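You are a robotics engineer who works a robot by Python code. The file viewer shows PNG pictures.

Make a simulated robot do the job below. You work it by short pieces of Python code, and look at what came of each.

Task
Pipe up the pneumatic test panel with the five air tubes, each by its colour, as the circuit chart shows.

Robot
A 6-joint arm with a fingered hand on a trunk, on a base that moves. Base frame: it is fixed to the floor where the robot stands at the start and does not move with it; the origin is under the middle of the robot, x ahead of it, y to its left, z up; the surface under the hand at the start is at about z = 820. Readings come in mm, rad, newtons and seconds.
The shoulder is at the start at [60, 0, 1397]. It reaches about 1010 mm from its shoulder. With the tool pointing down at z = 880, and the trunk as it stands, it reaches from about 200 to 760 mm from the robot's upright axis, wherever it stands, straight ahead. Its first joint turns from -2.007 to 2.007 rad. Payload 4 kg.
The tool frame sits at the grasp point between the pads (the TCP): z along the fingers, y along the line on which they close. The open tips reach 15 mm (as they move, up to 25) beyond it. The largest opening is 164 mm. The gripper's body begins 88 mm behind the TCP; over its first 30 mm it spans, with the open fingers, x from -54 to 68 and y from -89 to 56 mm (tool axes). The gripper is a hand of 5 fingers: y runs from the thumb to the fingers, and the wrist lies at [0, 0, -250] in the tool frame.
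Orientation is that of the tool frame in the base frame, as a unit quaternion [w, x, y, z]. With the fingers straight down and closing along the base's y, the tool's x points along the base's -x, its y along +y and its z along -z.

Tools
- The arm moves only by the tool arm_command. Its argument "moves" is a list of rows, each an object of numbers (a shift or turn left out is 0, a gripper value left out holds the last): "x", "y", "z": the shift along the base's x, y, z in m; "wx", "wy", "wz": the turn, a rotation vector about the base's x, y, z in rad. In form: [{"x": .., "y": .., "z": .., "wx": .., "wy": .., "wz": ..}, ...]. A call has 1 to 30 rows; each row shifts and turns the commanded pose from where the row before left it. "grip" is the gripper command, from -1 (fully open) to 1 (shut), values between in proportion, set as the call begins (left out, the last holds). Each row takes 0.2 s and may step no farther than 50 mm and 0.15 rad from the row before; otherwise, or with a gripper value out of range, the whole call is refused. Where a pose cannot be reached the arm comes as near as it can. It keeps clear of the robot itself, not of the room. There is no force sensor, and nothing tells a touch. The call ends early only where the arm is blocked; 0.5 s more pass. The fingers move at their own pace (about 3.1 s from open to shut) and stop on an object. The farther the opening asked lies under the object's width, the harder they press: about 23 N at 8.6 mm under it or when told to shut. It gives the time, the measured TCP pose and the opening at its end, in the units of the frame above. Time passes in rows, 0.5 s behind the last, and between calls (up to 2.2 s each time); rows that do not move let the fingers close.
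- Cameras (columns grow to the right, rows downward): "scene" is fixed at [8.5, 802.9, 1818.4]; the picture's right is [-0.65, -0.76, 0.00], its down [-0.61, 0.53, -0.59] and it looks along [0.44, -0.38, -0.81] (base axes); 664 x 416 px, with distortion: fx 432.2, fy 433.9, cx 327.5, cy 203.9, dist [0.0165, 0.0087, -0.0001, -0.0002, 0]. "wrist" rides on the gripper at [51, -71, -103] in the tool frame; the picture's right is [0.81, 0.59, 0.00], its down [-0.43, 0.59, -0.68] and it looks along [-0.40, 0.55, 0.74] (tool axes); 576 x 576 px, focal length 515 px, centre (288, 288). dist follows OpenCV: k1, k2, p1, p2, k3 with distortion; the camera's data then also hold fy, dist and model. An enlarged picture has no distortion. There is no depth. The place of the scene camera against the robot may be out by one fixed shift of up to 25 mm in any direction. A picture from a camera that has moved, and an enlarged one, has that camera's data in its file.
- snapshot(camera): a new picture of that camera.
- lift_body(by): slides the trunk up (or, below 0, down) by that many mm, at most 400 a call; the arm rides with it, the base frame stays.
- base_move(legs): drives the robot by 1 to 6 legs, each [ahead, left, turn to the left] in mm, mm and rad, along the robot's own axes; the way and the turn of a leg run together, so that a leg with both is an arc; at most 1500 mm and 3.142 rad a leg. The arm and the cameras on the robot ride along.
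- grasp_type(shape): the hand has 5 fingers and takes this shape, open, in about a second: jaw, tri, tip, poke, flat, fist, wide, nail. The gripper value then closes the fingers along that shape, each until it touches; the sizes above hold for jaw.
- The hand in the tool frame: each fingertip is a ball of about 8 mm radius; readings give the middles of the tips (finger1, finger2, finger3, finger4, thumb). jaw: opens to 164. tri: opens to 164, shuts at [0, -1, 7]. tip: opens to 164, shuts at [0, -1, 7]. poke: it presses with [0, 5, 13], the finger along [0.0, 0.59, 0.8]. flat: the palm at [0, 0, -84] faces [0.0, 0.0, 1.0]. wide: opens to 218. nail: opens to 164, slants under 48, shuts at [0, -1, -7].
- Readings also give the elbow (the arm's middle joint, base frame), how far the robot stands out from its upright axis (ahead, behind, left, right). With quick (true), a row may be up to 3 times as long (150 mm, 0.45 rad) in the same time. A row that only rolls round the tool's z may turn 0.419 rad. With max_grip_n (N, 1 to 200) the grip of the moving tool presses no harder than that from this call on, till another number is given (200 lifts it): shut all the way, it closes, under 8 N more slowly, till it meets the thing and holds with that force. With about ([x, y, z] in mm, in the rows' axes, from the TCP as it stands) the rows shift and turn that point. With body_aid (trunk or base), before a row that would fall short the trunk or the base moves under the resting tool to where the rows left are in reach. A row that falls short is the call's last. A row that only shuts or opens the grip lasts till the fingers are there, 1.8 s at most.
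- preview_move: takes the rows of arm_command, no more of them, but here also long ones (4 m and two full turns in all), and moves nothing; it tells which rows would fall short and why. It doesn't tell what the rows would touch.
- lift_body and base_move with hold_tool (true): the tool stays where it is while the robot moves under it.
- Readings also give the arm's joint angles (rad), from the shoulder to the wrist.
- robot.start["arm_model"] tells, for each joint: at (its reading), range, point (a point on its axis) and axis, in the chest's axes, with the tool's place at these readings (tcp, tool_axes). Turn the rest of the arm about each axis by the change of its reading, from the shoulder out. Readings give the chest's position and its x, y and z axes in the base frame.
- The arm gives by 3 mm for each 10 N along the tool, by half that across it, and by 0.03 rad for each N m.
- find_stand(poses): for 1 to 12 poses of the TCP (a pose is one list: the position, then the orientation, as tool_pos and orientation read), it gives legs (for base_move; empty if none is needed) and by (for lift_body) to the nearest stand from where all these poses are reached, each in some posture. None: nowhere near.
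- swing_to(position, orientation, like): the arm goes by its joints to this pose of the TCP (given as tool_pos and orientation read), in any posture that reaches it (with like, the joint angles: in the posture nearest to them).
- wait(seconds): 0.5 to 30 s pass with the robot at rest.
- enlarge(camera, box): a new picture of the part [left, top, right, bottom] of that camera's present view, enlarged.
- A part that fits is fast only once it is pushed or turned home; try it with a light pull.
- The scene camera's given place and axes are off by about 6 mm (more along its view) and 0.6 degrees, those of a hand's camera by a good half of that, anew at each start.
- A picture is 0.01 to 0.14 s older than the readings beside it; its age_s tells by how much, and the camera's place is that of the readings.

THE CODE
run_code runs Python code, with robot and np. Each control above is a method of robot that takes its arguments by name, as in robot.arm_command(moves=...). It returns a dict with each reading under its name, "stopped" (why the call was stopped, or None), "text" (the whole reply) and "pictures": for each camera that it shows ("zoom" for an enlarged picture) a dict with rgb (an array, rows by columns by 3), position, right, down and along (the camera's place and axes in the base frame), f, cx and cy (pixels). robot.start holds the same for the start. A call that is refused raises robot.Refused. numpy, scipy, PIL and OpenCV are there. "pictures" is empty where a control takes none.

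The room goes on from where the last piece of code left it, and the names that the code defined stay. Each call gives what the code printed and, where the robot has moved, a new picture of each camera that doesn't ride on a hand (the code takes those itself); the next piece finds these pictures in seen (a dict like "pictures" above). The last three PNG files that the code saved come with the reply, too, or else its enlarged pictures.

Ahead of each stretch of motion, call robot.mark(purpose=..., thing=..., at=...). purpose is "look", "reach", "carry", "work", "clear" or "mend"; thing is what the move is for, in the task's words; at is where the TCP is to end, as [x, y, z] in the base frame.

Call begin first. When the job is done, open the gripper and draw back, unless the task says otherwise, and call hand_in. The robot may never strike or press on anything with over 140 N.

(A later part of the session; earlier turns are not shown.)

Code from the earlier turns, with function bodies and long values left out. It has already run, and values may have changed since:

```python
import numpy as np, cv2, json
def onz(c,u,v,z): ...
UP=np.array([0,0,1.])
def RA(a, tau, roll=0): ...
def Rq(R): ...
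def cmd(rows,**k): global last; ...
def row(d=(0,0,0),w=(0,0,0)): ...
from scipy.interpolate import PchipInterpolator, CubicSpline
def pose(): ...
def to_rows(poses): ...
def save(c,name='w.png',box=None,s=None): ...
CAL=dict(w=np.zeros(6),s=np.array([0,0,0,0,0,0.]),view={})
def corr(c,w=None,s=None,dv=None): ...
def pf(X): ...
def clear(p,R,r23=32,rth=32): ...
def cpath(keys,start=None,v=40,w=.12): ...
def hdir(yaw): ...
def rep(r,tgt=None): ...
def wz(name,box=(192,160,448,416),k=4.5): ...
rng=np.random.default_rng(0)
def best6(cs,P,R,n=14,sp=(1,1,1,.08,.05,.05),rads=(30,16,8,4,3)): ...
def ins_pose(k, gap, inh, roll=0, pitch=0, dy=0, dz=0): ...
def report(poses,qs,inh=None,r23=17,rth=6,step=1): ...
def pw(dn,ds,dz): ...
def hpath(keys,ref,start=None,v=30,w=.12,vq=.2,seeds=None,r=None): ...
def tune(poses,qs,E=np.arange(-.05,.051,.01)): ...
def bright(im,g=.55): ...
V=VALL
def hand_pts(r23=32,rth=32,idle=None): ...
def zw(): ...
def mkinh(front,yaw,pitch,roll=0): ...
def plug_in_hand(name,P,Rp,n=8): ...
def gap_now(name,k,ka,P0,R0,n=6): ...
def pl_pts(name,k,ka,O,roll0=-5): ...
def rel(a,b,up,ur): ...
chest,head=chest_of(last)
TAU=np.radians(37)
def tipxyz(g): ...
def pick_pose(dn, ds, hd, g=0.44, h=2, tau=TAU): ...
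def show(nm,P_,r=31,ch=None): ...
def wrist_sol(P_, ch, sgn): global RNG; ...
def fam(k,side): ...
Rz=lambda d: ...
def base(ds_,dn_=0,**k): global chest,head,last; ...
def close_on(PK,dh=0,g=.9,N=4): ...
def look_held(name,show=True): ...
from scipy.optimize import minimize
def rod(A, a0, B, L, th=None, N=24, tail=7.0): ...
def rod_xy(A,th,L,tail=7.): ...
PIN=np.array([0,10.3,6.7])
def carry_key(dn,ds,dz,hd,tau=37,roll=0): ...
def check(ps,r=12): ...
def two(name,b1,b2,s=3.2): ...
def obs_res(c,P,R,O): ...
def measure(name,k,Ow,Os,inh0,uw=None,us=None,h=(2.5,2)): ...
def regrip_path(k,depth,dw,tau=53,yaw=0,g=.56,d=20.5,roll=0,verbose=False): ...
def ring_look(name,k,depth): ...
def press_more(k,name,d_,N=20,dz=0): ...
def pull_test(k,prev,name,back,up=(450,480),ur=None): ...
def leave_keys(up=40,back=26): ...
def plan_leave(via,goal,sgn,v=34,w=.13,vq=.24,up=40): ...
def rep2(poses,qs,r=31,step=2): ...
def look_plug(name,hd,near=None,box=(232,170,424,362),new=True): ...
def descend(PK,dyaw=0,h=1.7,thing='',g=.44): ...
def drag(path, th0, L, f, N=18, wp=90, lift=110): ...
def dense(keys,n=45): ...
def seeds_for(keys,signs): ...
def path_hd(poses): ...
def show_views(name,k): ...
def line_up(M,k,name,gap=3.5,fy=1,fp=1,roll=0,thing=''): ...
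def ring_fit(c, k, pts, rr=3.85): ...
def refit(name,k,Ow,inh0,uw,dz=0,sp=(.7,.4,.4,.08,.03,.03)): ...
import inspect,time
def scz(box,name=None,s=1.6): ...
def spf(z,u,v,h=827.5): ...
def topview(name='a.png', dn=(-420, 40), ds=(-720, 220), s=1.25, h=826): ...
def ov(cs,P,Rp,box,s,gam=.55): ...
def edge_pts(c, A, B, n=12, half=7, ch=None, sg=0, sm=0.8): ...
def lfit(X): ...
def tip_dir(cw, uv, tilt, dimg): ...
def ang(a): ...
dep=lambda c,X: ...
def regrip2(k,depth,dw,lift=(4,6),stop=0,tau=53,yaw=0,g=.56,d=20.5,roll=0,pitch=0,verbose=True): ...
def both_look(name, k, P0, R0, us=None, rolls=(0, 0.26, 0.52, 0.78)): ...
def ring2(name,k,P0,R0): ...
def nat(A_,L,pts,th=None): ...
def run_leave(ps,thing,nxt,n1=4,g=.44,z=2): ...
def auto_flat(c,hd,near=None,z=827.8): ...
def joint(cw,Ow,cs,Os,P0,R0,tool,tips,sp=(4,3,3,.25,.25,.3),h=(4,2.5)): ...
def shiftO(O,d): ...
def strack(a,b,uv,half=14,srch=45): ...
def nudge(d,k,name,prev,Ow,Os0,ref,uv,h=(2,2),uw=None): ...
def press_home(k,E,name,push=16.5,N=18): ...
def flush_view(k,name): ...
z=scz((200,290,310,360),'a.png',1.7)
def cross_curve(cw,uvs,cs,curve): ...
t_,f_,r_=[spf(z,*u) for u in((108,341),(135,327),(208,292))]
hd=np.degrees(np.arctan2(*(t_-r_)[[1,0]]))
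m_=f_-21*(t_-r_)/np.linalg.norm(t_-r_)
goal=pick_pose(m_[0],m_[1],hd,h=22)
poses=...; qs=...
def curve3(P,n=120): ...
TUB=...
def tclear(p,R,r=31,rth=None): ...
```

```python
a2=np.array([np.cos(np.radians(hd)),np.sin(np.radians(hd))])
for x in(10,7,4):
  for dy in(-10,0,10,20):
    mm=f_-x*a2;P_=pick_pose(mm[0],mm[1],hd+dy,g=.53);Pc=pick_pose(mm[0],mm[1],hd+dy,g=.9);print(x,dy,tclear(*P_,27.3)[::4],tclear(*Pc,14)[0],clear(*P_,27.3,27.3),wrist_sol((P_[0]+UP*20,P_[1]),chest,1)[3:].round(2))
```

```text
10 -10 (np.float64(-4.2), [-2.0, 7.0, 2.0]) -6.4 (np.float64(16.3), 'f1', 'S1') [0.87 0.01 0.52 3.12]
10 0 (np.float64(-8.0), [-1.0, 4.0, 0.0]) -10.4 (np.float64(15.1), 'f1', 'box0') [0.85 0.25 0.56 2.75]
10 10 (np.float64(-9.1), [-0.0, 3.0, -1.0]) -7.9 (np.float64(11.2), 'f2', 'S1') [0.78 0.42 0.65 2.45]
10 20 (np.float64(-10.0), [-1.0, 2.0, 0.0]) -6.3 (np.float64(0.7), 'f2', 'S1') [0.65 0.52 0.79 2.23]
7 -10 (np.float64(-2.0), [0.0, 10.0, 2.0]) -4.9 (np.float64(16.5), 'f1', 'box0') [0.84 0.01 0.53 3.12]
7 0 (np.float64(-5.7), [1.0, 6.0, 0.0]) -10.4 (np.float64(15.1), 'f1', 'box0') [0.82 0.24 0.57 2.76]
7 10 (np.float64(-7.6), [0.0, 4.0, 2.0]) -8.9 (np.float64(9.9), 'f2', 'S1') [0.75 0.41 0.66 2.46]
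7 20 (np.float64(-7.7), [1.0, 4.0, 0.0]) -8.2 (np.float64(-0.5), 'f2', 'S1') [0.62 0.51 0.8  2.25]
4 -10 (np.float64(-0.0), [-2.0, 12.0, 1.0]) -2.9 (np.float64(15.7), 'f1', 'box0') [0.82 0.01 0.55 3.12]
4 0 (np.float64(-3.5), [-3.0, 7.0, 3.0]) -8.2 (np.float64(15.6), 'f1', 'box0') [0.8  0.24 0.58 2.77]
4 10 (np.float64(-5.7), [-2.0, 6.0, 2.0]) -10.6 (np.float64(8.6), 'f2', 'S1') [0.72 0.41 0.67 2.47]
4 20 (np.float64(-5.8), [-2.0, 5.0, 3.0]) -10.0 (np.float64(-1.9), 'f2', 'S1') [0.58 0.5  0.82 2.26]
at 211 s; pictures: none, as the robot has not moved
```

```python
def pick_pose(dn,ds,hd,g=.44,h=2,tau=TAU,roll=0):
    a=hdir(CAL['yaw']+np.radians(hd));R=RA(a,tau,np.radians(roll));X=pw(dn,ds,0);X[2]=827.3+h;return X-R@tipxyz(g),R
mm=f_-7*a2;goal=pick_pose(mm[0],mm[1],hd,h=22,roll=-4);print(tclear(*goal),tclear(*pick_pose(mm[0],mm[1],hd,h=4.5,roll=-4)),clear(*pick_pose(mm[0],mm[1],hd,h=4.5,roll=-4),31,31))
poses,qs=hpath([pw(-48,-38,22),pw(-52,10,45),pw(-46,74,22),goal],np.array([0,0,7.]),seeds=[None,None,None,wrist_sol(goal,chest,1)],v=30,w=.13,vq=.24);rep2(poses,qs,step=2);print([tclear(*P_,min(31,12+5*i))[0] for i,P_ in enumerate(poses)]);ps=tune(poses,qs,np.arange(-.02,.021,.004))
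```

```text
(np.float64(0.9), 'f2', 'b1', [-50.0, -2.0, -5.0], [-3.0, 12.0, 4.0]) (np.float64(-2.2), 'f2', 'b1', [-57.0, -3.0, -6.0], [-2.0, 9.0, 2.0]) (np.float64(18.1), 'f1', 'box0')
0 [-37. -44.   4.] tau 45 [ 2.1  -0.59  1.62] (np.float64(2.5), 'f4', 'S1') low 31
2 [-45. -40.  18.] tau 48 [ 1.92 -0.48  1.73] (np.float64(16.8), 'f4', 'S1') low 44
4 [-53. -19.  37.] tau 52 [ 1.57 -0.28  1.95] (np.float64(38.4), 'f3', 'S1') low 62
6 [-52.  17.  45.] tau 54 [ 1.19 -0.07  2.18] (np.float64(22.6), 'f2', 'S1') low 68
8 [-48.  60.  32.] tau 50 [0.74 0.19 2.46] (np.float64(23.0), 'f2', 'S1') low 57
10 [-44.  82.   8.] tau 42 [0.32 0.43 2.72] (np.float64(16.9), 'f2', 'S1') low 37
12 [-42.  86. -12.] tau 37 [0.12 0.54 2.84] (np.float64(14.8), 'f2', 'S1') low 18
[np.float64(11.6), np.float64(11.6), np.float64(13.8), np.float64(13.9), np.float64(16.2), np.float64(21.0), np.float64(16.0), np.float64(14.4), np.float64(12.7), np.float64(10.5), np.float64(5.4), np.float64(1.6), np.float64(0.9)]
ok eps [-0.008, -0.004, 0.0]
at 211 s; pictures: scene
```

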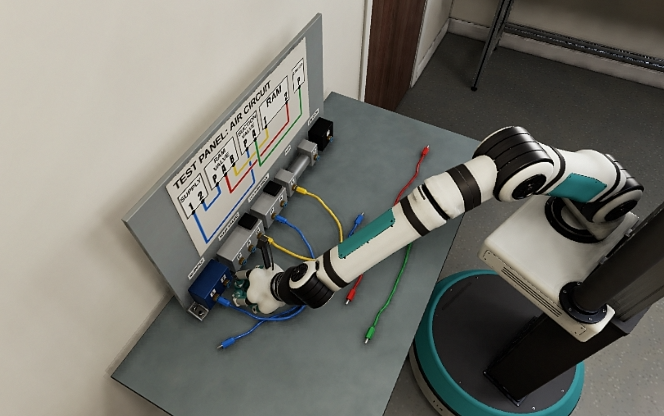

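```python
robot.mark(purpose='mend',thing='draw the second blue tube back out from under the first',at=goal[0].tolist())
r=cmd(to_rows(ps),grip=.44,max_grip_n=4);rep(r,goal);print(r['fingertips']);PK=look_plug('v99',55,box=(232,200,424,392));c=topview('b.png')
```

```text
t 214.9 stop None tcp [677.89 572.9  868.2 ] cam-tcp [679.01 572.07 869.22] w 45.0 q [-1.148, 1.108, 0.0, 0.853, 0.12, 0.534, 2.85]
 tips [17.5, 24.5, 6.6] [-18.2, 25.0, 6.0] [0.7, -30.7, 6.9]
 err [-1.2   2.46 -0.69] rot(mrad) [ 1.09  6.02 -5.26]
[[28.1, -8.9, 7.2], [17.5, 24.5, 6.6], [-18.2, 25.0, 6.0], [-29.5, -8.3, 7.2], [0.7, -30.7, 6.9]]
score 56 pinch place pf [-62.3  57.4 -48.2] heading,pitch,roll [56.7  1.2 -0.4]
 tips rel. to pinch place (fwd,left,up) [[16.1, -16.1, 22.2], [16.4, 19.6, 20.1]] hand yaw off 0.9
at 215 s; pictures: scene, a.png, b.png
```

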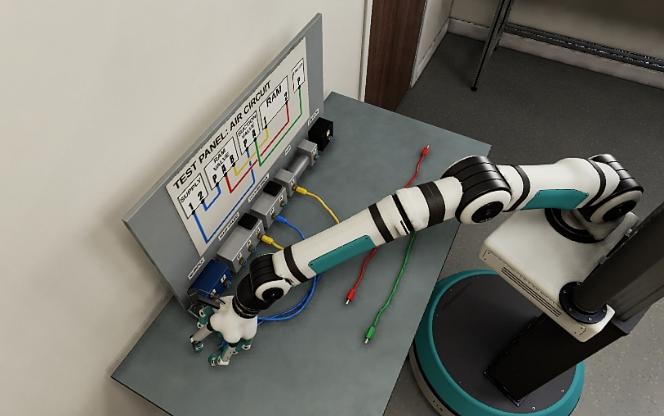

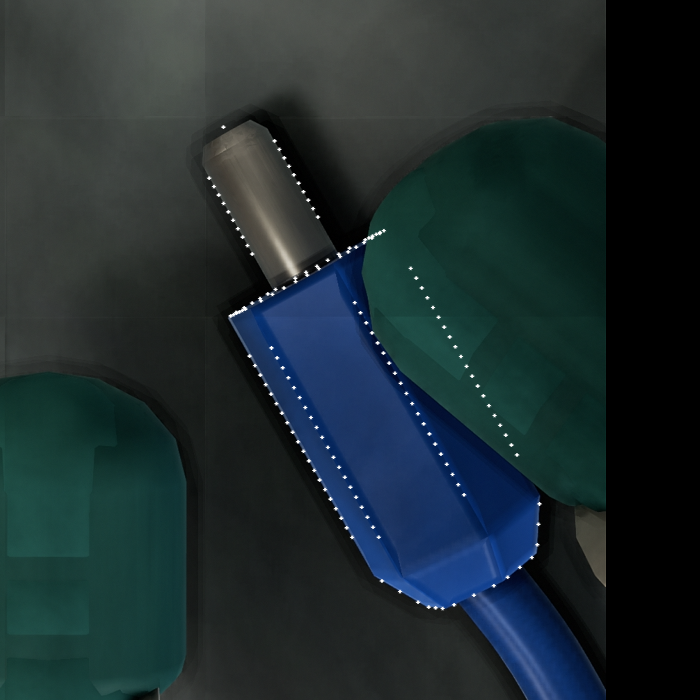

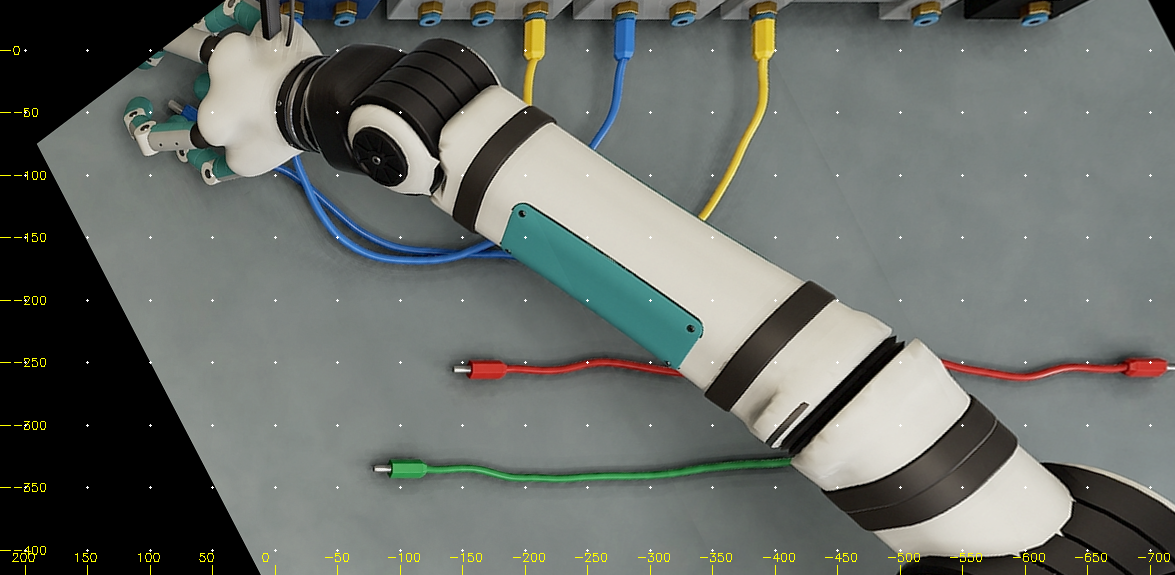

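```python
def sw(dn,ds,hd_,x,h,ro): a_=np.array([np.cos(np.radians(hd_)),np.sin(np.radians(hd_))]);q_=np.array([dn,ds])+a_*x;return pick_pose(q_[0],q_[1],hd_,h=h,roll=ro)
keys=[sw(-62.3,57.4,56,14,10,-4),sw(-63.5,58,56,14,4.5,-4),sw(-90,71,63,9,4,-2.5),sw(-125,79,72,4,3.8,-1),sw(-172,80,85,0,3.8,0)]
ps=cpath(keys[:2],v=8,w=.1);ps=ps+cpath(keys[2:],start=keys[1],v=18,w=.1)[1:];print([tclear(*P_)[0] for P_ in ps])
if check(ps,31):
    robot.mark(purpose='mend',thing='draw the second blue tube back out from under the first',at=ps[-1][0].tolist());r=cmd(to_rows(ps));rep(r,ps[-1]);PK=look_plug('v100',85);print(zw());c=topview('b.png')
```

```text
[np.float64(3.2), np.float64(2.1), np.float64(0.2), np.float64(-1.4), np.float64(-1.9), np.float64(-1.9), np.float64(0.3), np.float64(4.6), np.float64(10.7), np.float64(15.8), np.float64(20.4), np.float64(25.6), np.float64(31.4), np.float64(35.9), np.float64(38.3)]
15 rows; j5 [np.float64(0.12), np.float64(0.15), np.float64(0.18), np.float64(0.44), np.float64(0.67)] j6 [np.float64(0.55), np.float64(0.53), np.float64(0.52), np.float64(0.52), np.float64(0.59)] end [-1.16  0.98  1.14  0.72  0.63  1.93] err 0.0 min clear (np.float64(16.7), 'f2', 'S1')
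every row is in reach

t 218.2 stop None tcp [557.24 583.28 851.8 ] cam-tcp [558.13 581.96 852.86] w 45.4 q [-1.161, 0.967, 0.0, 1.166, 0.74, 0.613, 1.906]
 tips [18.0, 25.4, 6.1] [-18.2, 25.0, 6.0] [0.7, -30.7, 6.9]
 err [ 3.23 -1.75  1.09] rot(mrad) [ 0.03 -3.91  0.01]
score 77 pinch place pf [-165.1   73.5  -47.7] heading,pitch,roll [101.3   0.4   0.2]
 tips rel. to pinch place (fwd,left,up) [[-0.4, -14.5, 4.1], [10.0, 20.2, 4.2]] hand yaw off -16.1
[852.6 832.8 832.9 852.  865.8]
at 218 s; pictures: scene, a.png, b.png
```

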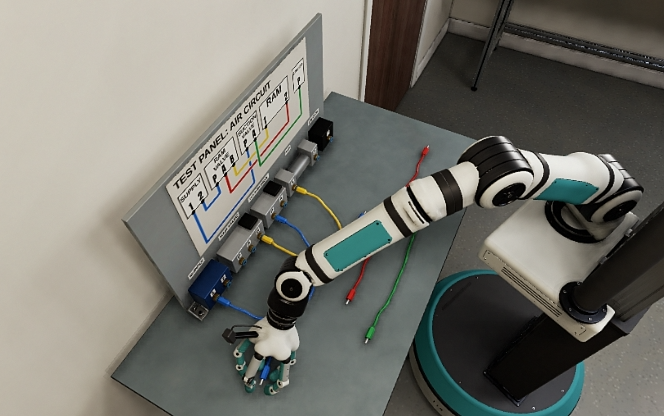

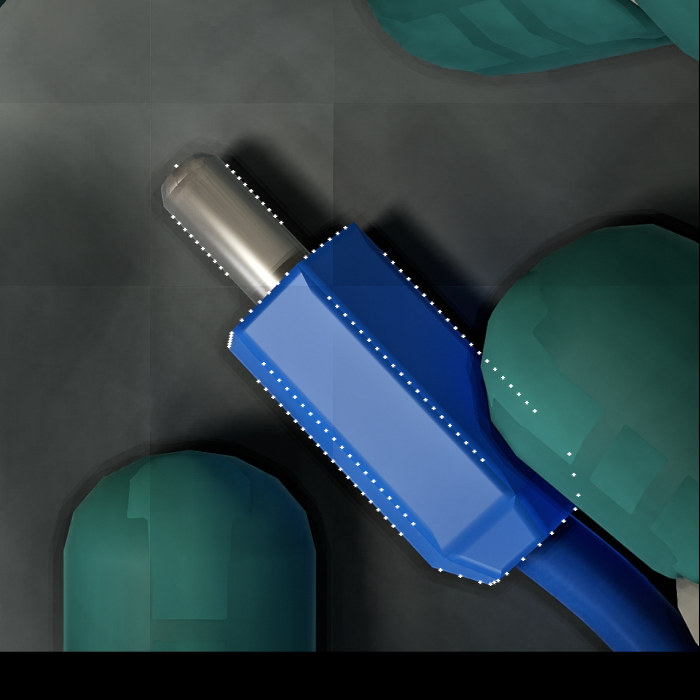

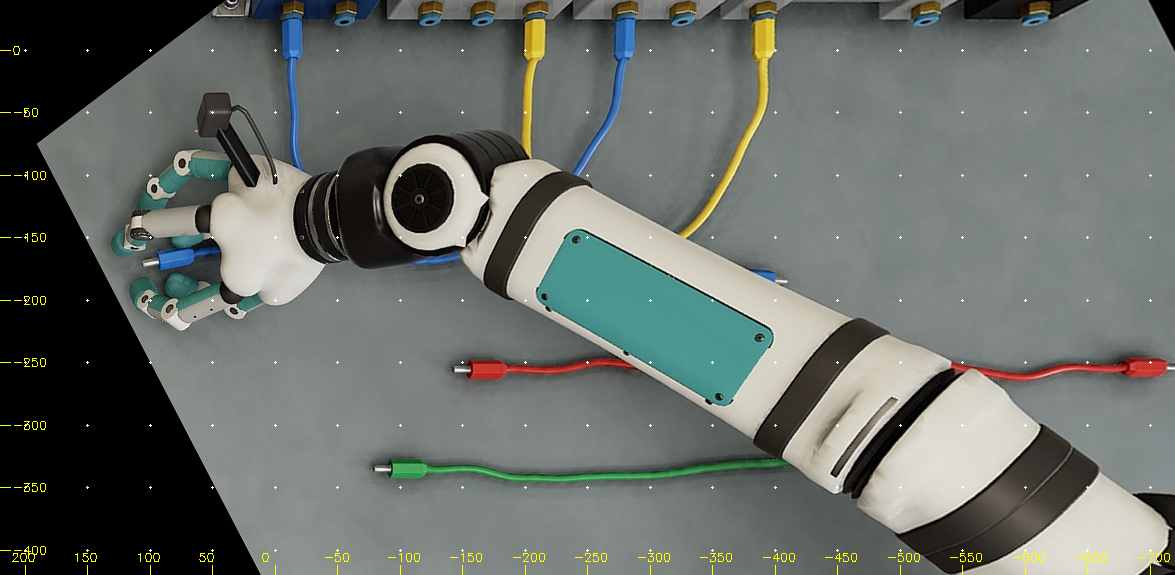

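```python
c=wz('v101',(0,0,576,576),2);save(bright(c['rgb'],.65),'a.png',s=1);z=scz((260,280,340,340),'b.png',1.5)
```

```text
at 218 s; pictures: a.png, b.png
```

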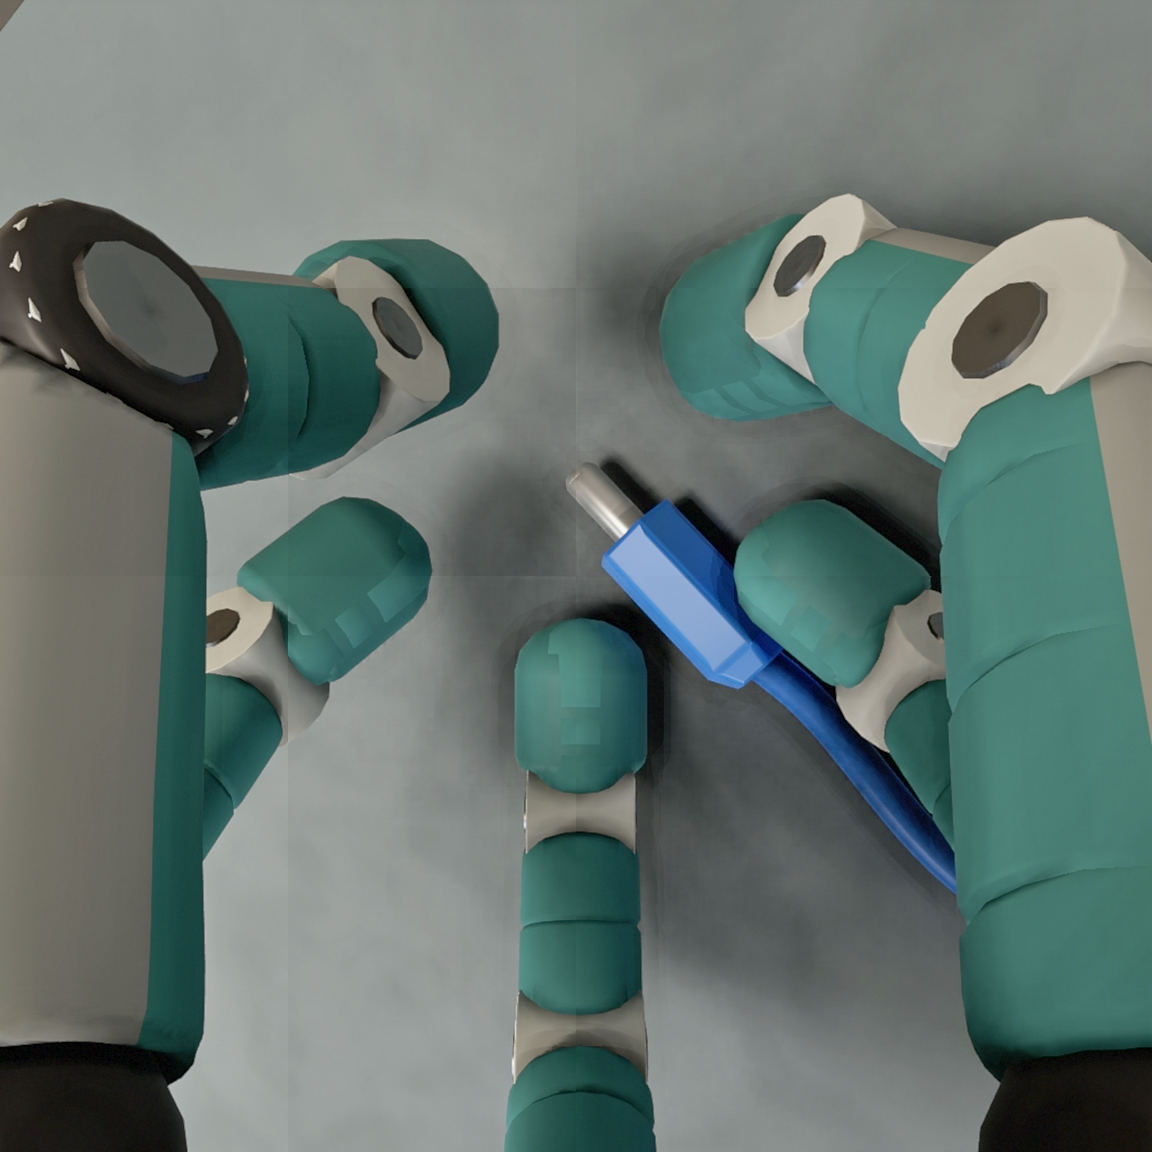

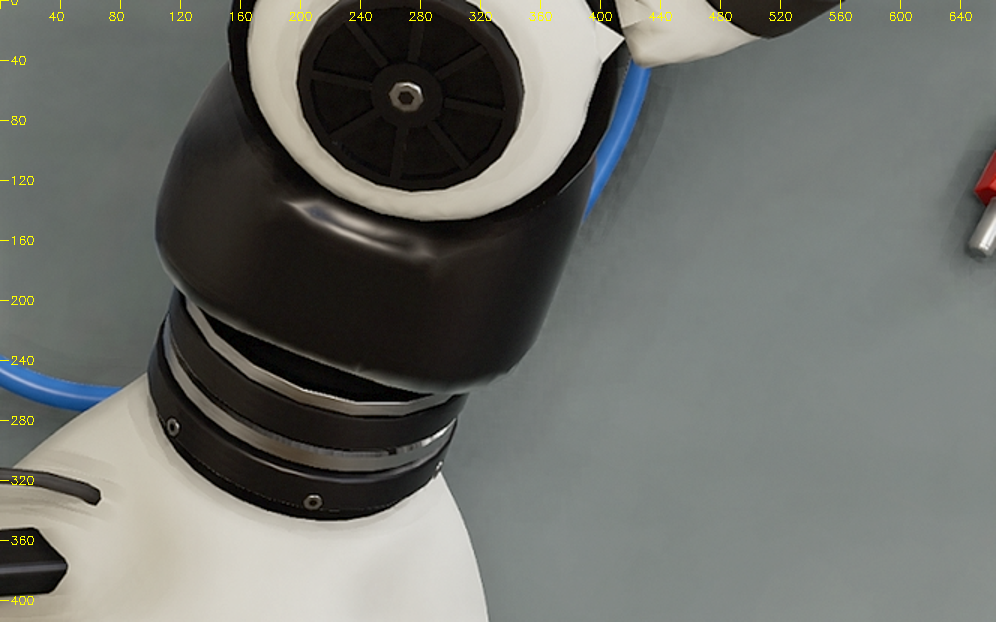

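```python
def resamp(P,N):
    P=np.array(P,float);u=np.r_[0,np.cumsum(np.linalg.norm(np.diff(P,axis=0),axis=1))];D=CubicSpline(u,P)(np.linspace(0,u[-1],500));s=np.r_[0,np.cumsum(np.linalg.norm(np.diff(D,axis=0),axis=1))]
    X=np.c_[[np.interp(np.linspace(0,s[-1],N+1),s,D[:,i]) for i in(0,1)]].T;d=np.diff(X,axis=0);return np.unwrap(np.arctan2(d[:,1],d[:,0])%(2*np.pi)),s[-1]
def drag2(path,th0,rest,L,f,wp=90,lift=None,k0=0):
    # path rows: dn,ds,heading (nan = free), lifted length; rest: rest angles of the links; k0: rest kink between plug and first link
    N=len(th0);l=L/N;th=np.array(th0,float);s_=(np.arange(N)+1)*l;out=[];Xs=[];Xo=None;dr=np.r_[k0,np.diff(rest)]
    for dn,ds,hd_,lf in path:
        wt=l*np.clip((s_-lf)/40+.5,0,1);wt[np.argmax(s_>lf)]+=lf*.5;wt[-1]+=wp;free=np.isnan(hd_);a0=th[0]-k0 if free else np.radians(hd_)+np.pi
        A=np.array([dn,ds])+7*np.array([np.cos(a0),np.sin(a0)]);pos=lambda x:A+l*np.c_[np.cumsum(np.cos(x)),np.cumsum(np.sin(x))]
        if Xo is None: Xo=pos(th)
        w_=np.r_[0 if free else 2,np.ones(N-1)]/l
        def E(x):
            d=np.diff(np.r_[a0,x])-dr;wd=w_*d;g=wd.copy();g[:-1]-=wd[1:];D=pos(x)-Xo;nr=np.sqrt((D*D).sum(1)+.02);F=np.cumsum((f*wt[:,None]*D/nr[:,None])[::-1],0)[::-1]
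            return 1e3*(.5*wd@d+f*wt@nr),1e3*(g+l*(-F[:,0]*np.sin(x)+F[:,1]*np.cos(x)))
        th=minimize(E,th,jac=True,method='BFGS').x;Xo=pos(th);out.append(np.degrees(th[0]-k0)-180 if free else 2*(th[0]-a0-k0)/l);Xs.append(np.vstack([A,Xo]))
    return np.array(out),np.array(Xs),th
restb,Lr=resamp([(-161,59),(-164,25),(-161,-10),(-165,-35),(-178,-75),(-182,-110),(-177,-150),(-168,-195),(-170,-235),(-180,-280),(-185,-305),(-178,-345),(-177,-378)],20)
thb0,L0=resamp([(-66,51),(-84,25),(-96,-8),(-117,-36),(-145,-75),(-158,-115),(-162,-160),(-164,-195),(-171,-235),(-180,-275),(-181,-300),(-178,-335),(-178,-362)],20);print(Lr,L0,np.degrees(restb[0])-180)
k0=restb[0]-np.radians(82.5+180);swp=np.c_[dense([(-62,57,0),(-88,69,0),(-122,76,0),(-165,74,0)],30)[:,:2],np.full(30,np.nan),np.zeros(30)]
for f_c in(3e-7,6e-7,1.2e-6,2.4e-6):
    o,Xs,th_=drag2(swp,thb0,restb,L0,f_c,k0=k0);print(f_c,o[::7].round(0),o[-1].round(0),Xs[-1][[2,4,6,8,10,13,20]].round(0).tolist())
print([pf(onz(corr(V['v101']),*u,823.8))[0].round(0) for u in((800,705),(880,800),(950,875))])
```

```text
444.62583043018543 441.8391435418634 80.53880006199131
3e-07 [ 55.  70.  80.  91. 100.] 102.0 [[-151.0, 25.0], [-142.0, -18.0], [-151.0, -61.0], [-157.0, -105.0], [-155.0, -149.0], [-158.0, -214.0], [-181.0, -364.0]]
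6e-07 [ 54.  71.  83.  97. 107.] 109.0 [[-146.0, 27.0], [-134.0, -15.0], [-145.0, -58.0], [-154.0, -101.0], [-155.0, -145.0], [-162.0, -211.0], [-179.0, -361.0]]
1.2e-06 [ 54.  72.  85.  99. 110.] 111.0 [[-144.0, 28.0], [-131.0, -14.0], [-142.0, -57.0], [-153.0, -100.0], [-157.0, -144.0], [-164.0, -209.0], [-178.0, -360.0]]
2.4e-06 [ 54.  74.  87. 100. 112.] 113.0 [[-143.0, 28.0], [-130.0, -14.0], [-140.0, -57.0], [-152.0, -99.0], [-158.0, -143.0], [-165.0, -209.0], [-178.0, -360.0]]
[array([-163.,   58.,  -53.]), array([-161.,   40.,  -53.]), array([-158.,   25.,  -53.])]
at 218 s; pictures: none, as the robot has not moved
```

```python
fb=2.6e-7;_,Xs,thb1=drag2(swp,thb0,restb,L0,fb,k0=k0)
def inside(P,poly): return np.array([cv2.pointPolygonTest(poly,(float(a),float(b)),True) for a,b in P])
polyb1=TUB['b1'][:,:2].astype(np.float32)
def evalp(K,n=32,show_=False):
    D=dense(K,n);lf=np.interp(np.arange(n),[0,n*.3,n*.5,n],[20,30,110,110]);m,Xs,_=drag2(np.c_[D,lf],thb1,restb,L0,fb,k0=k0);I=np.array([inside(X[:14],polyb1) for X in Xs])
    near=I[:,:3].max(1);far=I[:,3:].max(1);t1=np.argmax(near>2) if (near>2).any() else n-1
    pen=max(0,far[t1]+4)+max(0,far[max(t1-1,0)]+4)
    ln=np.linalg.norm(np.diff(D[:,:2],axis=0),axis=1).sum()
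    if show_: print('M',(m[::2]*1e3).round(1),'end',(m[-1]*1e3).round(1),'\nnear',near[::2].round(0),'\nfar',far[::2].round(0),'t1',t1,'len',round(ln),'pen',pen,'min dn',Xs[:,:,0].min().round(0),Xs[-1][::3].round(0).tolist())
    return np.abs(m).max()*1e3+.5*abs(m[-1])*1e3+pen*.7+ln*.012
K0=[(-165,74,101),(-205,55,88),(-195,0,62),(-145,-25,38),(-90,0,33),(-54,-5,17),(-44,-40,0)]
t0=time.time();print(evalp(K0,show_=True),time.time()-t0)
```

```text
M [-0.9  2.6  4.2  4.2  4.   3.9  4.   3.7  4.7  6.4  7.4  7.3  7.1  8.5 10.1  7.3] end 6.2 
near [-55. -64. -69. -66. -58. -53. -49. -34. -15.  -5.   2.   7.  13.  20.  23.  34.] 
far [ 11.   8.   1. -12. -34. -44. -46. -39. -25. -10.   3.  13.  22.  31.  34.  37.] t1 21 len 295 pen 19.12185296145412 min dn -235.0 [[-51.0, -40.0], [-111.0, -63.0], [-166.0, -99.0], [-188.0, -160.0], [-178.0, -226.0], [-183.0, -292.0], [-181.0, -357.0]]
30.120588998744584 0.3960421085357666
at 218 s; pictures: none, as the robot has not moved
```

```python
def h_at(s,h): xi=np.clip(1-s/(240*(h/48)**.25),0,1);return 3+(h+3.5)*(2*xi**3-xi**4)
def evalp(K,n=30,show_=False,h=62):
    D=dense(K,n);lf=np.interp(np.arange(n),[0,n*.25,n*.45,n],[20,30,130,130]);m,Xs,_=drag2(np.c_[D,lf],thb1,restb,L0,fb,k0=k0);I=np.array([inside(X[:13],polyb1) for X in Xs]);mx=I.max(1);t0_=mx.argmin()
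    t1=t0_+np.argmax(mx[t0_:]>-3);X=Xs[t1];mg=99
    for i in np.nonzero(I[t1]>max(-3,mx[t1]-6)-3)[0]:
        j=np.linalg.norm(TUB['b1'][:,:2]-X[i],axis=1).argmin();mg=min(mg,h_at(7+i*L0/20,h)-(TUB['b1'][j,2]+55.3))
    pen=max(0,mx[t0_]+12)+max(0,9-mg);ln=np.linalg.norm(np.diff(D[:,:2],axis=0),axis=1).sum()
    if show_: print('M',(m[::2]*1e3).round(1),'end',(m[-1]*1e3).round(1),'\nin',mx[::2].round(0),'t1',t1,D[t1].round(0),I[t1].round(0),'margin %.0f'%mg,'len',round(ln),'min dn',Xs[:,:,0].min().round(0),Xs[-1][::3].round(0).tolist())
    return np.abs(m).max()*1e3+.5*abs(m[-1])*1e3+pen*.7+ln*.012
K=np.array([(-165,74,101),(-195,55,86),(-185,5,62),(-140,-10,42),(-90,15,38),(-54,0,19),(-44,-40,0)],float);best=evalp(K,show_=True);t0=time.time()
while time.time()-t0<75:
    K2=K.copy();i=rng.integers(1,6,size=2);K2[i]+=rng.normal(size=(2,3))*[7,7,3.5];K2[:,0]=np.minimum(K2[:,0],-44);K2[5,0]=min(K2[5,0],-50);v_=evalp(K2)
    if v_<best: best,K=v_,K2
print(best,K.round(0).tolist());evalp(K,show_=True)
```

```text
M [-0.9  3.   4.1  3.9  3.6  4.1  4.2  5.4  6.7  6.9  6.5  6.7  8.3  7.6  6.1] end 5.6 
in [ 11.   6.  -3. -23. -35. -38. -31. -16.  -3.   6.  14.  23.  30.  32.  36.] t1 16 [-126.   -6.   41.] [-14. -11.  -6.  -3.  -6. -16. -27. -36. -42. -48. -53. -60. -70.] margin 25 len 275 min dn -223.0 [[-51.0, -40.0], [-112.0, -62.0], [-168.0, -96.0], [-191.0, -157.0], [-182.0, -222.0], [-186.0, -288.0], [-183.0, -353.0]]
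8.05090651048176 [[-165.0, 74.0, 101.0], [-190.0, 68.0, 92.0], [-168.0, 46.0, 68.0], [-149.0, 7.0, 59.0], [-65.0, 98.0, 53.0], [-54.0, 4.0, 9.0], [-44.0, -40.0, 0.0]]
M [-0.9  3.4  3.5  2.3  0.6  2.9  3.4  3.4  3.3  3.5  2.8  3.1  3.1  2.2  0.7] end -0.1 
in [ 11.   5. -11. -22. -16.  -4.   5.   9.  19.  24.  17.  -3.  -6.   6.  25.] t1 11 [-124.   25.   57.] [-37. -28. -14.  -2.   2.  -1.  -9. -17. -23. -27. -32. -39. -50.] margin 13 len 367 min dn -218.0 [[-51.0, -40.0], [-116.0, -51.0], [-180.0, -66.0], [-217.0, -117.0], [-213.0, -183.0], [-211.0, -249.0], [-195.0, -312.0]]
at 218 s; pictures: none, as the robot has not moved
```

```python
def evalp(K,n=30,show_=False,h=62):
    D=dense(K,n);lf=np.interp(np.arange(n),[0,n*.2,n*.4,n],[20,30,130,130]);m,Xs,_=drag2(np.c_[D,lf],thb1,restb,L0,fb,k0=k0);I=np.array([inside(X[:13],polyb1) for X in Xs]);mx=I.max(1)
    t0_=np.argmax(mx<-15) if (mx<-15).any() else mx.argmin();tE=n-1
    while tE>t0_ and mx[tE-1]>10: tE-=1
    pen=max(0,mx[t0_]+15);mgs=[]
    for t in range(t0_,tE+1):
        mg=99
        for i in np.nonzero(I[t]>-12)[0]:
            j=np.linalg.norm(TUB['b1'][:,:2]-Xs[t][i],axis=1).argmin();g_=h_at(7+i*L0/20,h)-(TUB['b1'][j,2]+55.3);mg=min(mg,max(g_,8-(I[t][i]+12)) if I[t][i]<0 else g_)
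        mgs.append(mg)
    pen+=max(0,8-min(mgs));ln=np.linalg.norm(np.diff(D[:,:2],axis=0),axis=1).sum()
    if show_: print('M',(m[::2]*1e3).round(1),'end',(m[-1]*1e3).round(1),'\nin',mx.round(0),'t',t0_,tE,'margins',np.round(mgs),'len',round(ln),'min dn',Xs[:,:,0].min().round(0),Xs[-1][::3].round(0).tolist())
    return np.abs(m).max()*1e3+.5*abs(m[-1])*1e3+pen*.5+ln*.015
def search(K,T):
    K=np.array(K,float);best=evalp(K);t0=time.time()
    while time.time()-t0<T:
        K2=K.copy();i=rng.integers(1,len(K)-1,size=2);K2[i]+=rng.normal(size=(2,3))*[7,7,3.5]*rng.choice([.4,1]);K2[1:-1,0]=np.minimum(K2[1:-1,0],-52);v_=evalp(K2)
        if v_<best: best,K=v_,K2
    print(best,K.round(0).tolist());evalp(K,show_=True);return K
Ka=search([(-165,74,101),(-180,62,80),(-150,55,55),(-100,60,38),(-58,30,20),(-44,-40,0)],50)
Kb=search([(-165,74,101),(-190,55,84),(-170,10,58),(-115,10,42),(-62,20,25),(-44,-40,0)],50)
```

```text
9.487176687618739 [[-165.0, 74.0, 101.0], [-177.0, 45.0, 85.0], [-142.0, 85.0, 67.0], [-90.0, 59.0, 38.0], [-82.0, 24.0, 18.0], [-44.0, -40.0, 0.0]]
M [-0.9  2.   4.   3.2  2.8  3.3  3.6  3.4  3.5  4.3  4.4  3.9  3.3  3.   2.4] end 2.0 
in [ 11.   7.   3.  -1.  -1.  -5.  -8.  -9.  -9.  -8.  -7.  -7.  -7.  -8.  -8.  -8.  -9. -12. -17. -17. -16. -13.  -9.  -5.  -0.   8.  15.  23.  29.  37.] t 18 26 margins [99. 99. 99. 99. 10.  9.  9. 10.  8.] len 256 min dn -217.0 [[-51.0, -40.0], [-115.0, -55.0], [-178.0, -74.0], [-214.0, -127.0], [-208.0, -193.0], [-206.0, -259.0], [-190.0, -322.0]]
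10.492317591981823 [[-165.0, 74.0, 101.0], [-172.0, 82.0, 79.0], [-147.0, 58.0, 55.0], [-98.0, 1.0, 29.0], [-55.0, 18.0, 33.0], [-44.0, -40.0, 0.0]]
M [-0.9  1.8  5.1  4.   3.5  3.4  3.1  2.4  2.2  3.4  4.4  4.3  3.7  3.1  3.6] end 4.0 
in [ 11.   9.   7.   5.   3.   0.  -5. -13. -19. -25. -28. -26. -23. -19. -15. -10.  -5.   1.   8.  14.  20.  25.  27.  28.  29.  29.  29.  30.  33.  39.] t 8 19 margins [99. 99. 99. 99. 99. 99. 99. 19. 15. 15. 12.  9.] len 228 min dn -222.0 [[-51.0, -40.0], [-113.0, -59.0], [-172.0, -88.0], [-200.0, -147.0], [-192.0, -212.0], [-195.0, -278.0], [-188.0, -343.0]]
at 218 s; pictures: none, as the robot has not moved
```

```python
Kc=[(-165,74,98),(-180,64,81),(-156,52,57),(-110,42,38),(-70,15,20),(-44,-40,0)];evalp(Kc,show_=True)
descend(PK,-5,h=1.2,thing='the second blue tube\'s left plug');PK=look_plug('v102',98);print(zw())
```

```text
M [0.6 3.3 4.7 4.9 5.2 5.9 6.7 7.3 7.6 7.2 6.3 5.3 4.8 4.2 3.5] end 3.2 
in [ 11.   8.   5.   2.  -1.  -4.  -7. -10. -12. -14. -16. -18. -19. -15. -13. -10.  -7.  -4.  -1.   2.   4.   6.   9.  11.  14.  18.  22.  27.  32.  38.] t 10 23 margins [99. 99. 99. 99. 99.  8.  8.  6.  6.  6.  6.  6.  6.  7.] len 203 min dn -203.0 [[-51.0, -40.0], [-114.0, -58.0], [-174.0, -85.0], [-203.0, -142.0], [-195.0, -208.0], [-197.0, -274.0], [-189.0, -339.0]]
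t 219.8 stop None tcp [556.91 577.37 848.1 ] cam-tcp [558.18 576.43 850.06] w 45.4 q [-1.126, 1.031, 0.0, 1.051, 0.756, 0.792, 1.731]
 tips [18.0, 25.4, 6.1] [-18.0, 24.5, 6.3] [0.7, -30.7, 6.9]
 err [-0.43 -0.68 -0.49] rot(mrad) [-0.11  0.25  3.99]
Traceback (most recent call last):
  File "code232", line 2, in <module>
    descend(PK,-5,h=1.2,thing='the second blue tube\'s left plug');PK=look_plug('v102',98);print(zw())
                                                                      ~~~~~~~~~^^^^^^^^^^^
  File "code138", line 13, in look_plug
    c=wz(name,box,6) if new else V[name];cw=corr(c);(P,Rp),sc=auto_flat(cw,hd,near);p,R=tool_from_cam(c);INH[name]=(R.T@(P-p),R.T@Rp);e=Rot.from_matrix(Rp).as_euler('ZYX',degrees=True);e[0]=(e[0]-np.degrees(CAL['yaw'])+180)%360-180
                                                              ~~~~~~~~~^^^^^^^^^^^^
  File "code195", line 10, in auto_flat
    sc=o[0]-max(0,abs(o[1][2]-z)-2)*3
       ~^^^
TypeError: 'NoneType' object is not subscriptable
at 220 s; pictures: scene, 1564_zoom.png, 1565_zoom.png, 1566_zoom.png
```

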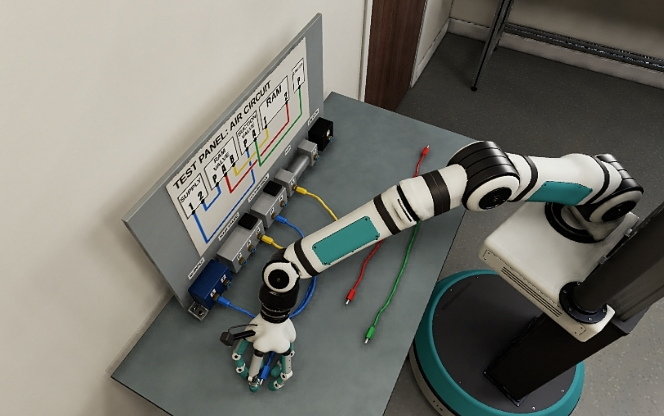

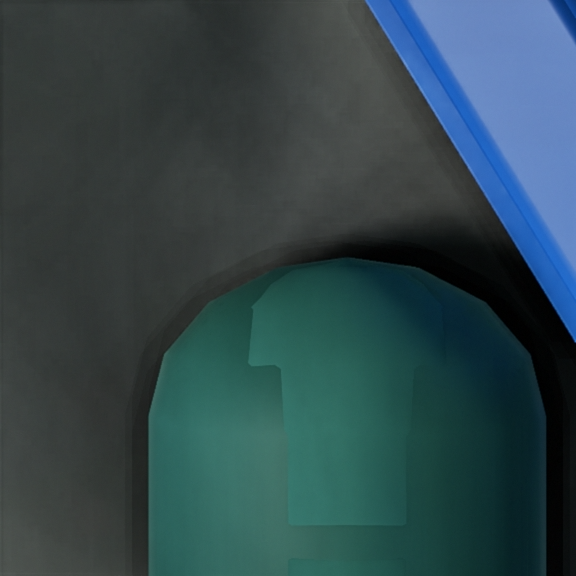

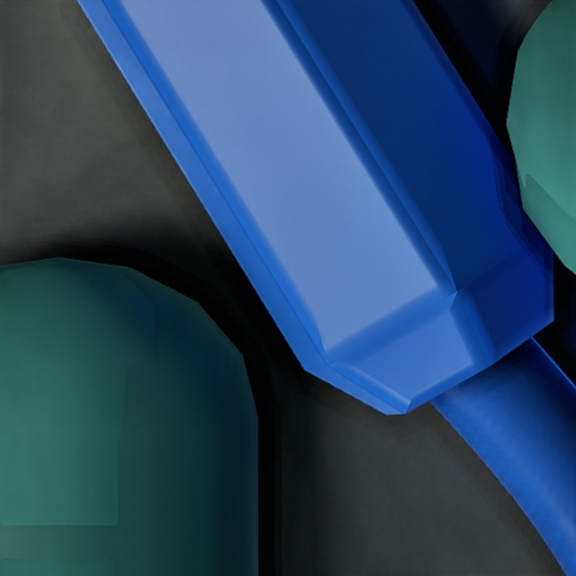

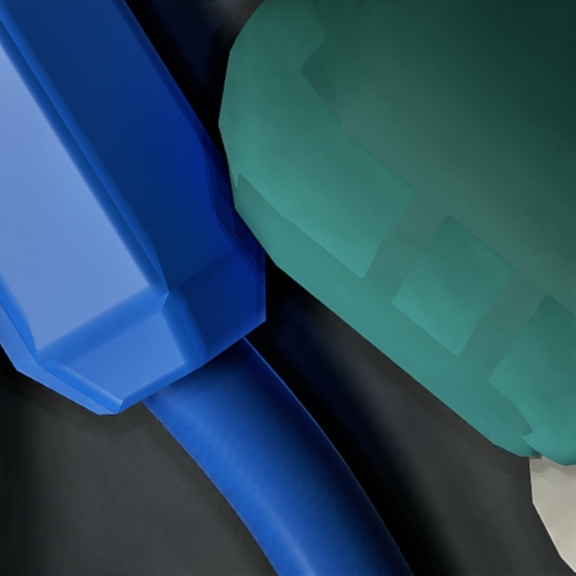

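```python
_b6=best6
def best6(cs,P,R,*a,**k):
    o=_b6(cs,P,R,*a,**k);return o if o is not None else (-1e3,P,R)
PK=look_plug('v102',98);print(zw())
for K_ in([(-165,74,98),(-171,72,80),(-148,50,56),(-100,6,32),(-60,14,31),(-44,-40,0)],[(-165,74,98),(-172,66,80),(-150,36,56),(-105,6,35),(-62,18,33),(-48,-10,17),(-44,-40,0)]): print(evalp(K_,show_=True))
```

```text
score -1000 pinch place pf [-165.7   73.3  -48.6] heading,pitch,roll [ 90.    0.  -14.9]
 tips rel. to pinch place (fwd,left,up) [[0.7, -18.2, 2.1], [-2.5, 17.7, 2.5]] hand yaw off 6.5
[849.7 829.9 830.3 849.3 863. ]
M [0.6 3.1 4.7 4.2 3.9 3.9 3.6 3.  3.3 4.7 5.4 5.3 4.7 4.1 4.2] end 4.5 
in [ 11.   9.   7.   5.   3.  -2.  -8. -14. -19. -24. -23. -22. -20. -16. -12.  -8.  -3.   3.   9.  15.  21.  25.  27.  28.  30.  30.  30.  31.  34.  39.] t 8 19 margins [99. 99. 99. 99. 99. 99. 99. 15. 15. 13. 12.  9.] len 205 min dn -213.0 [[-51.0, -40.0], [-113.0, -60.0], [-171.0, -91.0], [-198.0, -150.0], [-190.0, -215.0], [-193.0, -281.0], [-188.0, -346.0]]
10.703589706788353
M [0.6 3.  4.2 3.9 3.5 3.6 3.5 3.7 4.8 5.9 5.9 5.7 4.  4.  4.5] end 4.8 
in [ 11.   9.   6.   4.  -0.  -6. -13. -21. -23. -22. -20. -19. -15. -11.  -6.  -1.   5.  10.  16.  21.  24.  26.  28.  29.  29.  30.  31.  34.  36.  39.] t 7 17 margins [99. 99. 99. 99. 99. 99. 20. 17. 16. 13.  9.] len 212 min dn -209.0 [[-51.0, -40.0], [-112.0, -60.0], [-170.0, -92.0], [-196.0, -152.0], [-188.0, -217.0], [-192.0, -283.0], [-187.0, -348.0]]
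11.501641210317953
at 220 s; pictures: a.png
```

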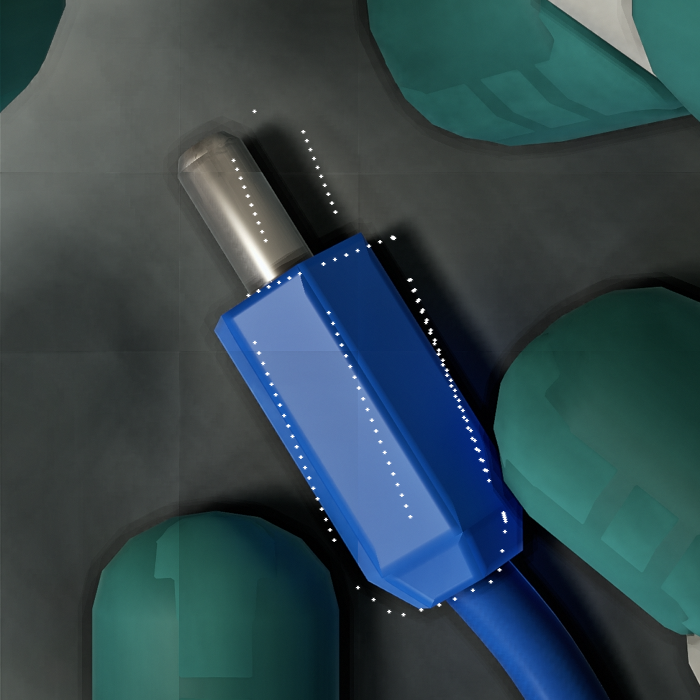

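```python
import linecache,re
exec(re.search(r'^def search\(.*\n(?:[ \t].*\n)*',''.join(linecache.getlines('code15')),re.M).group(0))
PK=look_plug('v102',98)
```

```text
score 85 pinch place pf [-164.5   73.6  -47.8] heading,pitch,roll [100.7   0.6  -0.1]
 tips rel. to pinch place (fwd,left,up) [[-2.8, -16.8, 1.3], [0.7, 19.1, 1.7]] hand yaw off -4.2
at 220 s; pictures: a.png
```

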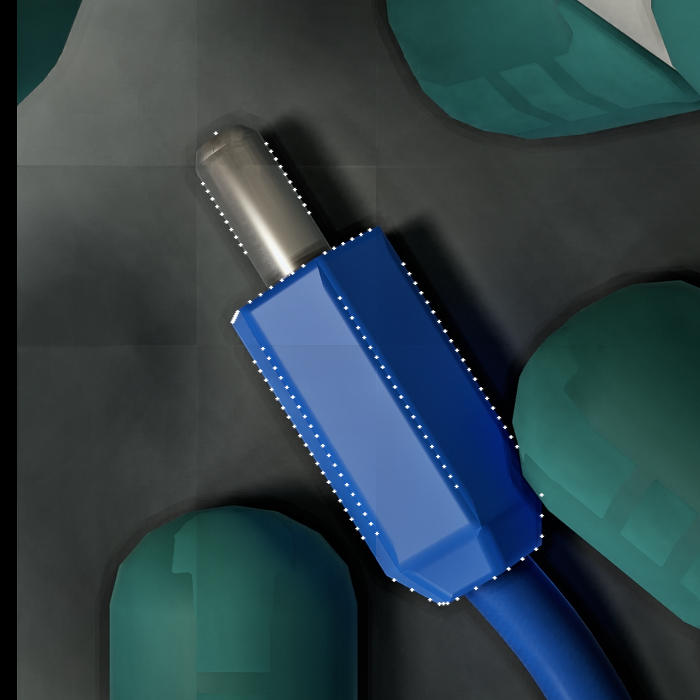

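```python
def close_on(PK,dh=0,g=.9,N=4,dyaw=0,dx=0):
    off,F=PK[2],PK[3];a,l=F[:,0],F[:,1];e=np.clip(off-[dx,0,1.2],-2.5,2.5);w=np.radians(dyaw)
    rows=[row(-a*(b+e[0]*w_)-l*(e[1]-22*w)*w_+[0,0,-d-(e[2]+dh)*w_],UP*w*w_) for d,b,w_ in((2.6,2.6,.7),(2.2,2.4,.3),(1.6,1.8,0),(1.0,1.0,0),(.7,.6,0))]
    r=cmd(rows,grip=g,max_grip_n=N);rep(r);print(r['fingertips'],zw());return r
robot.mark(purpose='reach',thing='pinch the second blue tube\'s left plug',at=(pose()[0]-UP*8).tolist());close_on(PK,dh=0,dyaw=3);look_held('v103')
inh0=mkinh((19,.5,-10.7),2,-12);goal=ins_pose('S2',10,inh0,roll=np.radians(-3),pitch=np.radians(-12));print(np.degrees(np.arccos(-goal[1][2,2])),pf(goal[0]+goal[1]@PIN))
keys=[carry_key(-171,72,-39,80,40),carry_key(-148,50,-18,56,48,1),pw(-100,6,12),pw(-60,14,17),pw(-47,-24,12),goal]
sd=seeds_for(keys,[1,1,0,0,0,-1]);poses,qs=hpath(keys,PIN,seeds=sd,v=22,w=.12,vq=.2);report(poses,qs,inh0)
print(evalp(path_hd(poses),show_=True))
```

```text
t 221.1 stop None tcp [557.55 570.65 840.1 ] cam-tcp [557.44 569.87 841.86] w 12.0 q [-1.11, 1.056, 0.0, 1.026, 0.759, 0.834, 1.676]
 tips [13.3, 9.6, 6.9] [-11.9, 10.2, 7.3] [-0.3, -12.1, 4.9]
[[9.9, -3.4, 4.9], [13.3, 9.6, 6.9], [-11.9, 10.2, 7.3], [-10.1, -2.5, 5.0], [-0.3, -12.1, 4.9]] [839.9 830.5 829.9 839.4 845.2]
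46.98365077872331 [[-44.34 -40.01  -4.2 ]]
[[0.9, 0.5, 1.8], [1.67, 0.14, 1.37], None, None, None, [2.05, -0.64, 1.69]]
0 [-171.   98.  -48.] [102.  -2.   1.] [-1.11  1.07  1.01  0.75  0.84  1.69] 88.9 f2 S1
1 [-171.   98.  -48.] [99. -2.  1.] [-1.11  1.05  1.04  0.75  0.81  1.71] 92.1 f2 S1
2 [-170.   97.  -47.] [95. -2.  1.] [-1.12  1.02  1.1   0.77  0.74  1.75] 97.7 f2 S1
3 [-169.   96.  -45.] [90. -3.  0.] [-1.13  0.97  1.19  0.81  0.64  1.79] 98.9 f1 S1
4 [-168.   94.  -41.] [84. -5.  0.] [-1.14  0.92  1.29  0.88  0.53  1.8 ] 99.4 f1 S1
5 [-166.   91.  -37.] [78. -7.  0.] [-1.15  0.88  1.37  0.99  0.44  1.77] 98.3 f1 S1
6 [-161.   87.  -32.] [73. -9.  1.] [-1.15  0.85  1.43  1.17  0.36  1.66] 94.6 f1 S1
7 [-155.   82.  -28.] [ 69. -11.   1.] [-1.16  0.83  1.48  1.35  0.3   1.54] 91.0 f1 S1
8 [-147.   76.  -23.] [ 64. -13.   1.] [-1.17  0.81  1.52  1.54  0.23  1.42] 87.6 f1 S1
9 [-137.   68.  -17.] [ 58. -13.   1.] [-1.18  0.79  1.54  1.68  0.15  1.35] 84.4 f1 S1
10 [-125.   56.   -8.] [ 52. -13.   1.] [-1.19  0.77  1.56  1.75  0.06  1.35] 80.7 f1 S1
11 [-105.   35.    4.] [ 44. -12.   0.] [-1.19  0.74  1.56  1.84 -0.06  1.36] 68.7 f1 S1
12 [-89.  22.  12.] [ 38. -12.  -0.] [-1.19  0.74  1.54  1.89 -0.14  1.37] 58.3 f1 S1
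13 [-69.  18.  16.] [ 32. -13.  -0.] [-1.2   0.77  1.47  1.94 -0.23  1.39] 42.4 f1 S1
14 [-48.  23.  19.] [ 27. -14.   0.] [-1.21  0.83  1.38  1.98 -0.32  1.42] 27.2 f1 S1
15 [-34.  14.  19.] [ 20. -14.   1.] [-1.21  0.86  1.32  2.01 -0.41  1.47] 17.8 f1 S1
16 [-28.  -8.  16.] [ 13. -13.   2.] [-1.21  0.86  1.31  2.03 -0.49  1.53] 16.4 f4 S1
17 [-25. -26.  11.] [  7. -12.   2.] [-1.21  0.87  1.3   2.05 -0.56  1.6 ] 15.2 f4 S1
18 [-24. -36.   3.] [  2. -12.   3.] [-1.21  0.9   1.28  2.05 -0.62  1.66] 14.8 f4 S1
19 [-23. -40.  -3.] [  0. -12.   3.] [-1.22  0.91  1.27  2.05 -0.64  1.69] 14.4 f4 S1
M [0.  2.6 4.2 4.2 4.1 3.7 3.1 2.3 2.2 4.8 7.1 8.1 6.3 4.3 4.2] end 4.6 
in [  9.   8.   6.   4.   2.  -2.  -7. -12. -17. -22. -24. -21. -19. -16. -12.  -8.  -3.   2.   8.  12.  15.  18.  21.  23.  24.  24.  27.  30.  34.  37.] t 8 19 margins [99. 99. 99. 99. 99. 99. 99. 15. 15. 13. 12.  9.] len 202 min dn -212.0 [[-51.0, -40.0], [-113.0, -58.0], [-172.0, -88.0], [-199.0, -146.0], [-192.0, -212.0], [-195.0, -278.0], [-190.0, -343.0]]
13.563346874807277
at 221 s; pictures: scene, a.png
```

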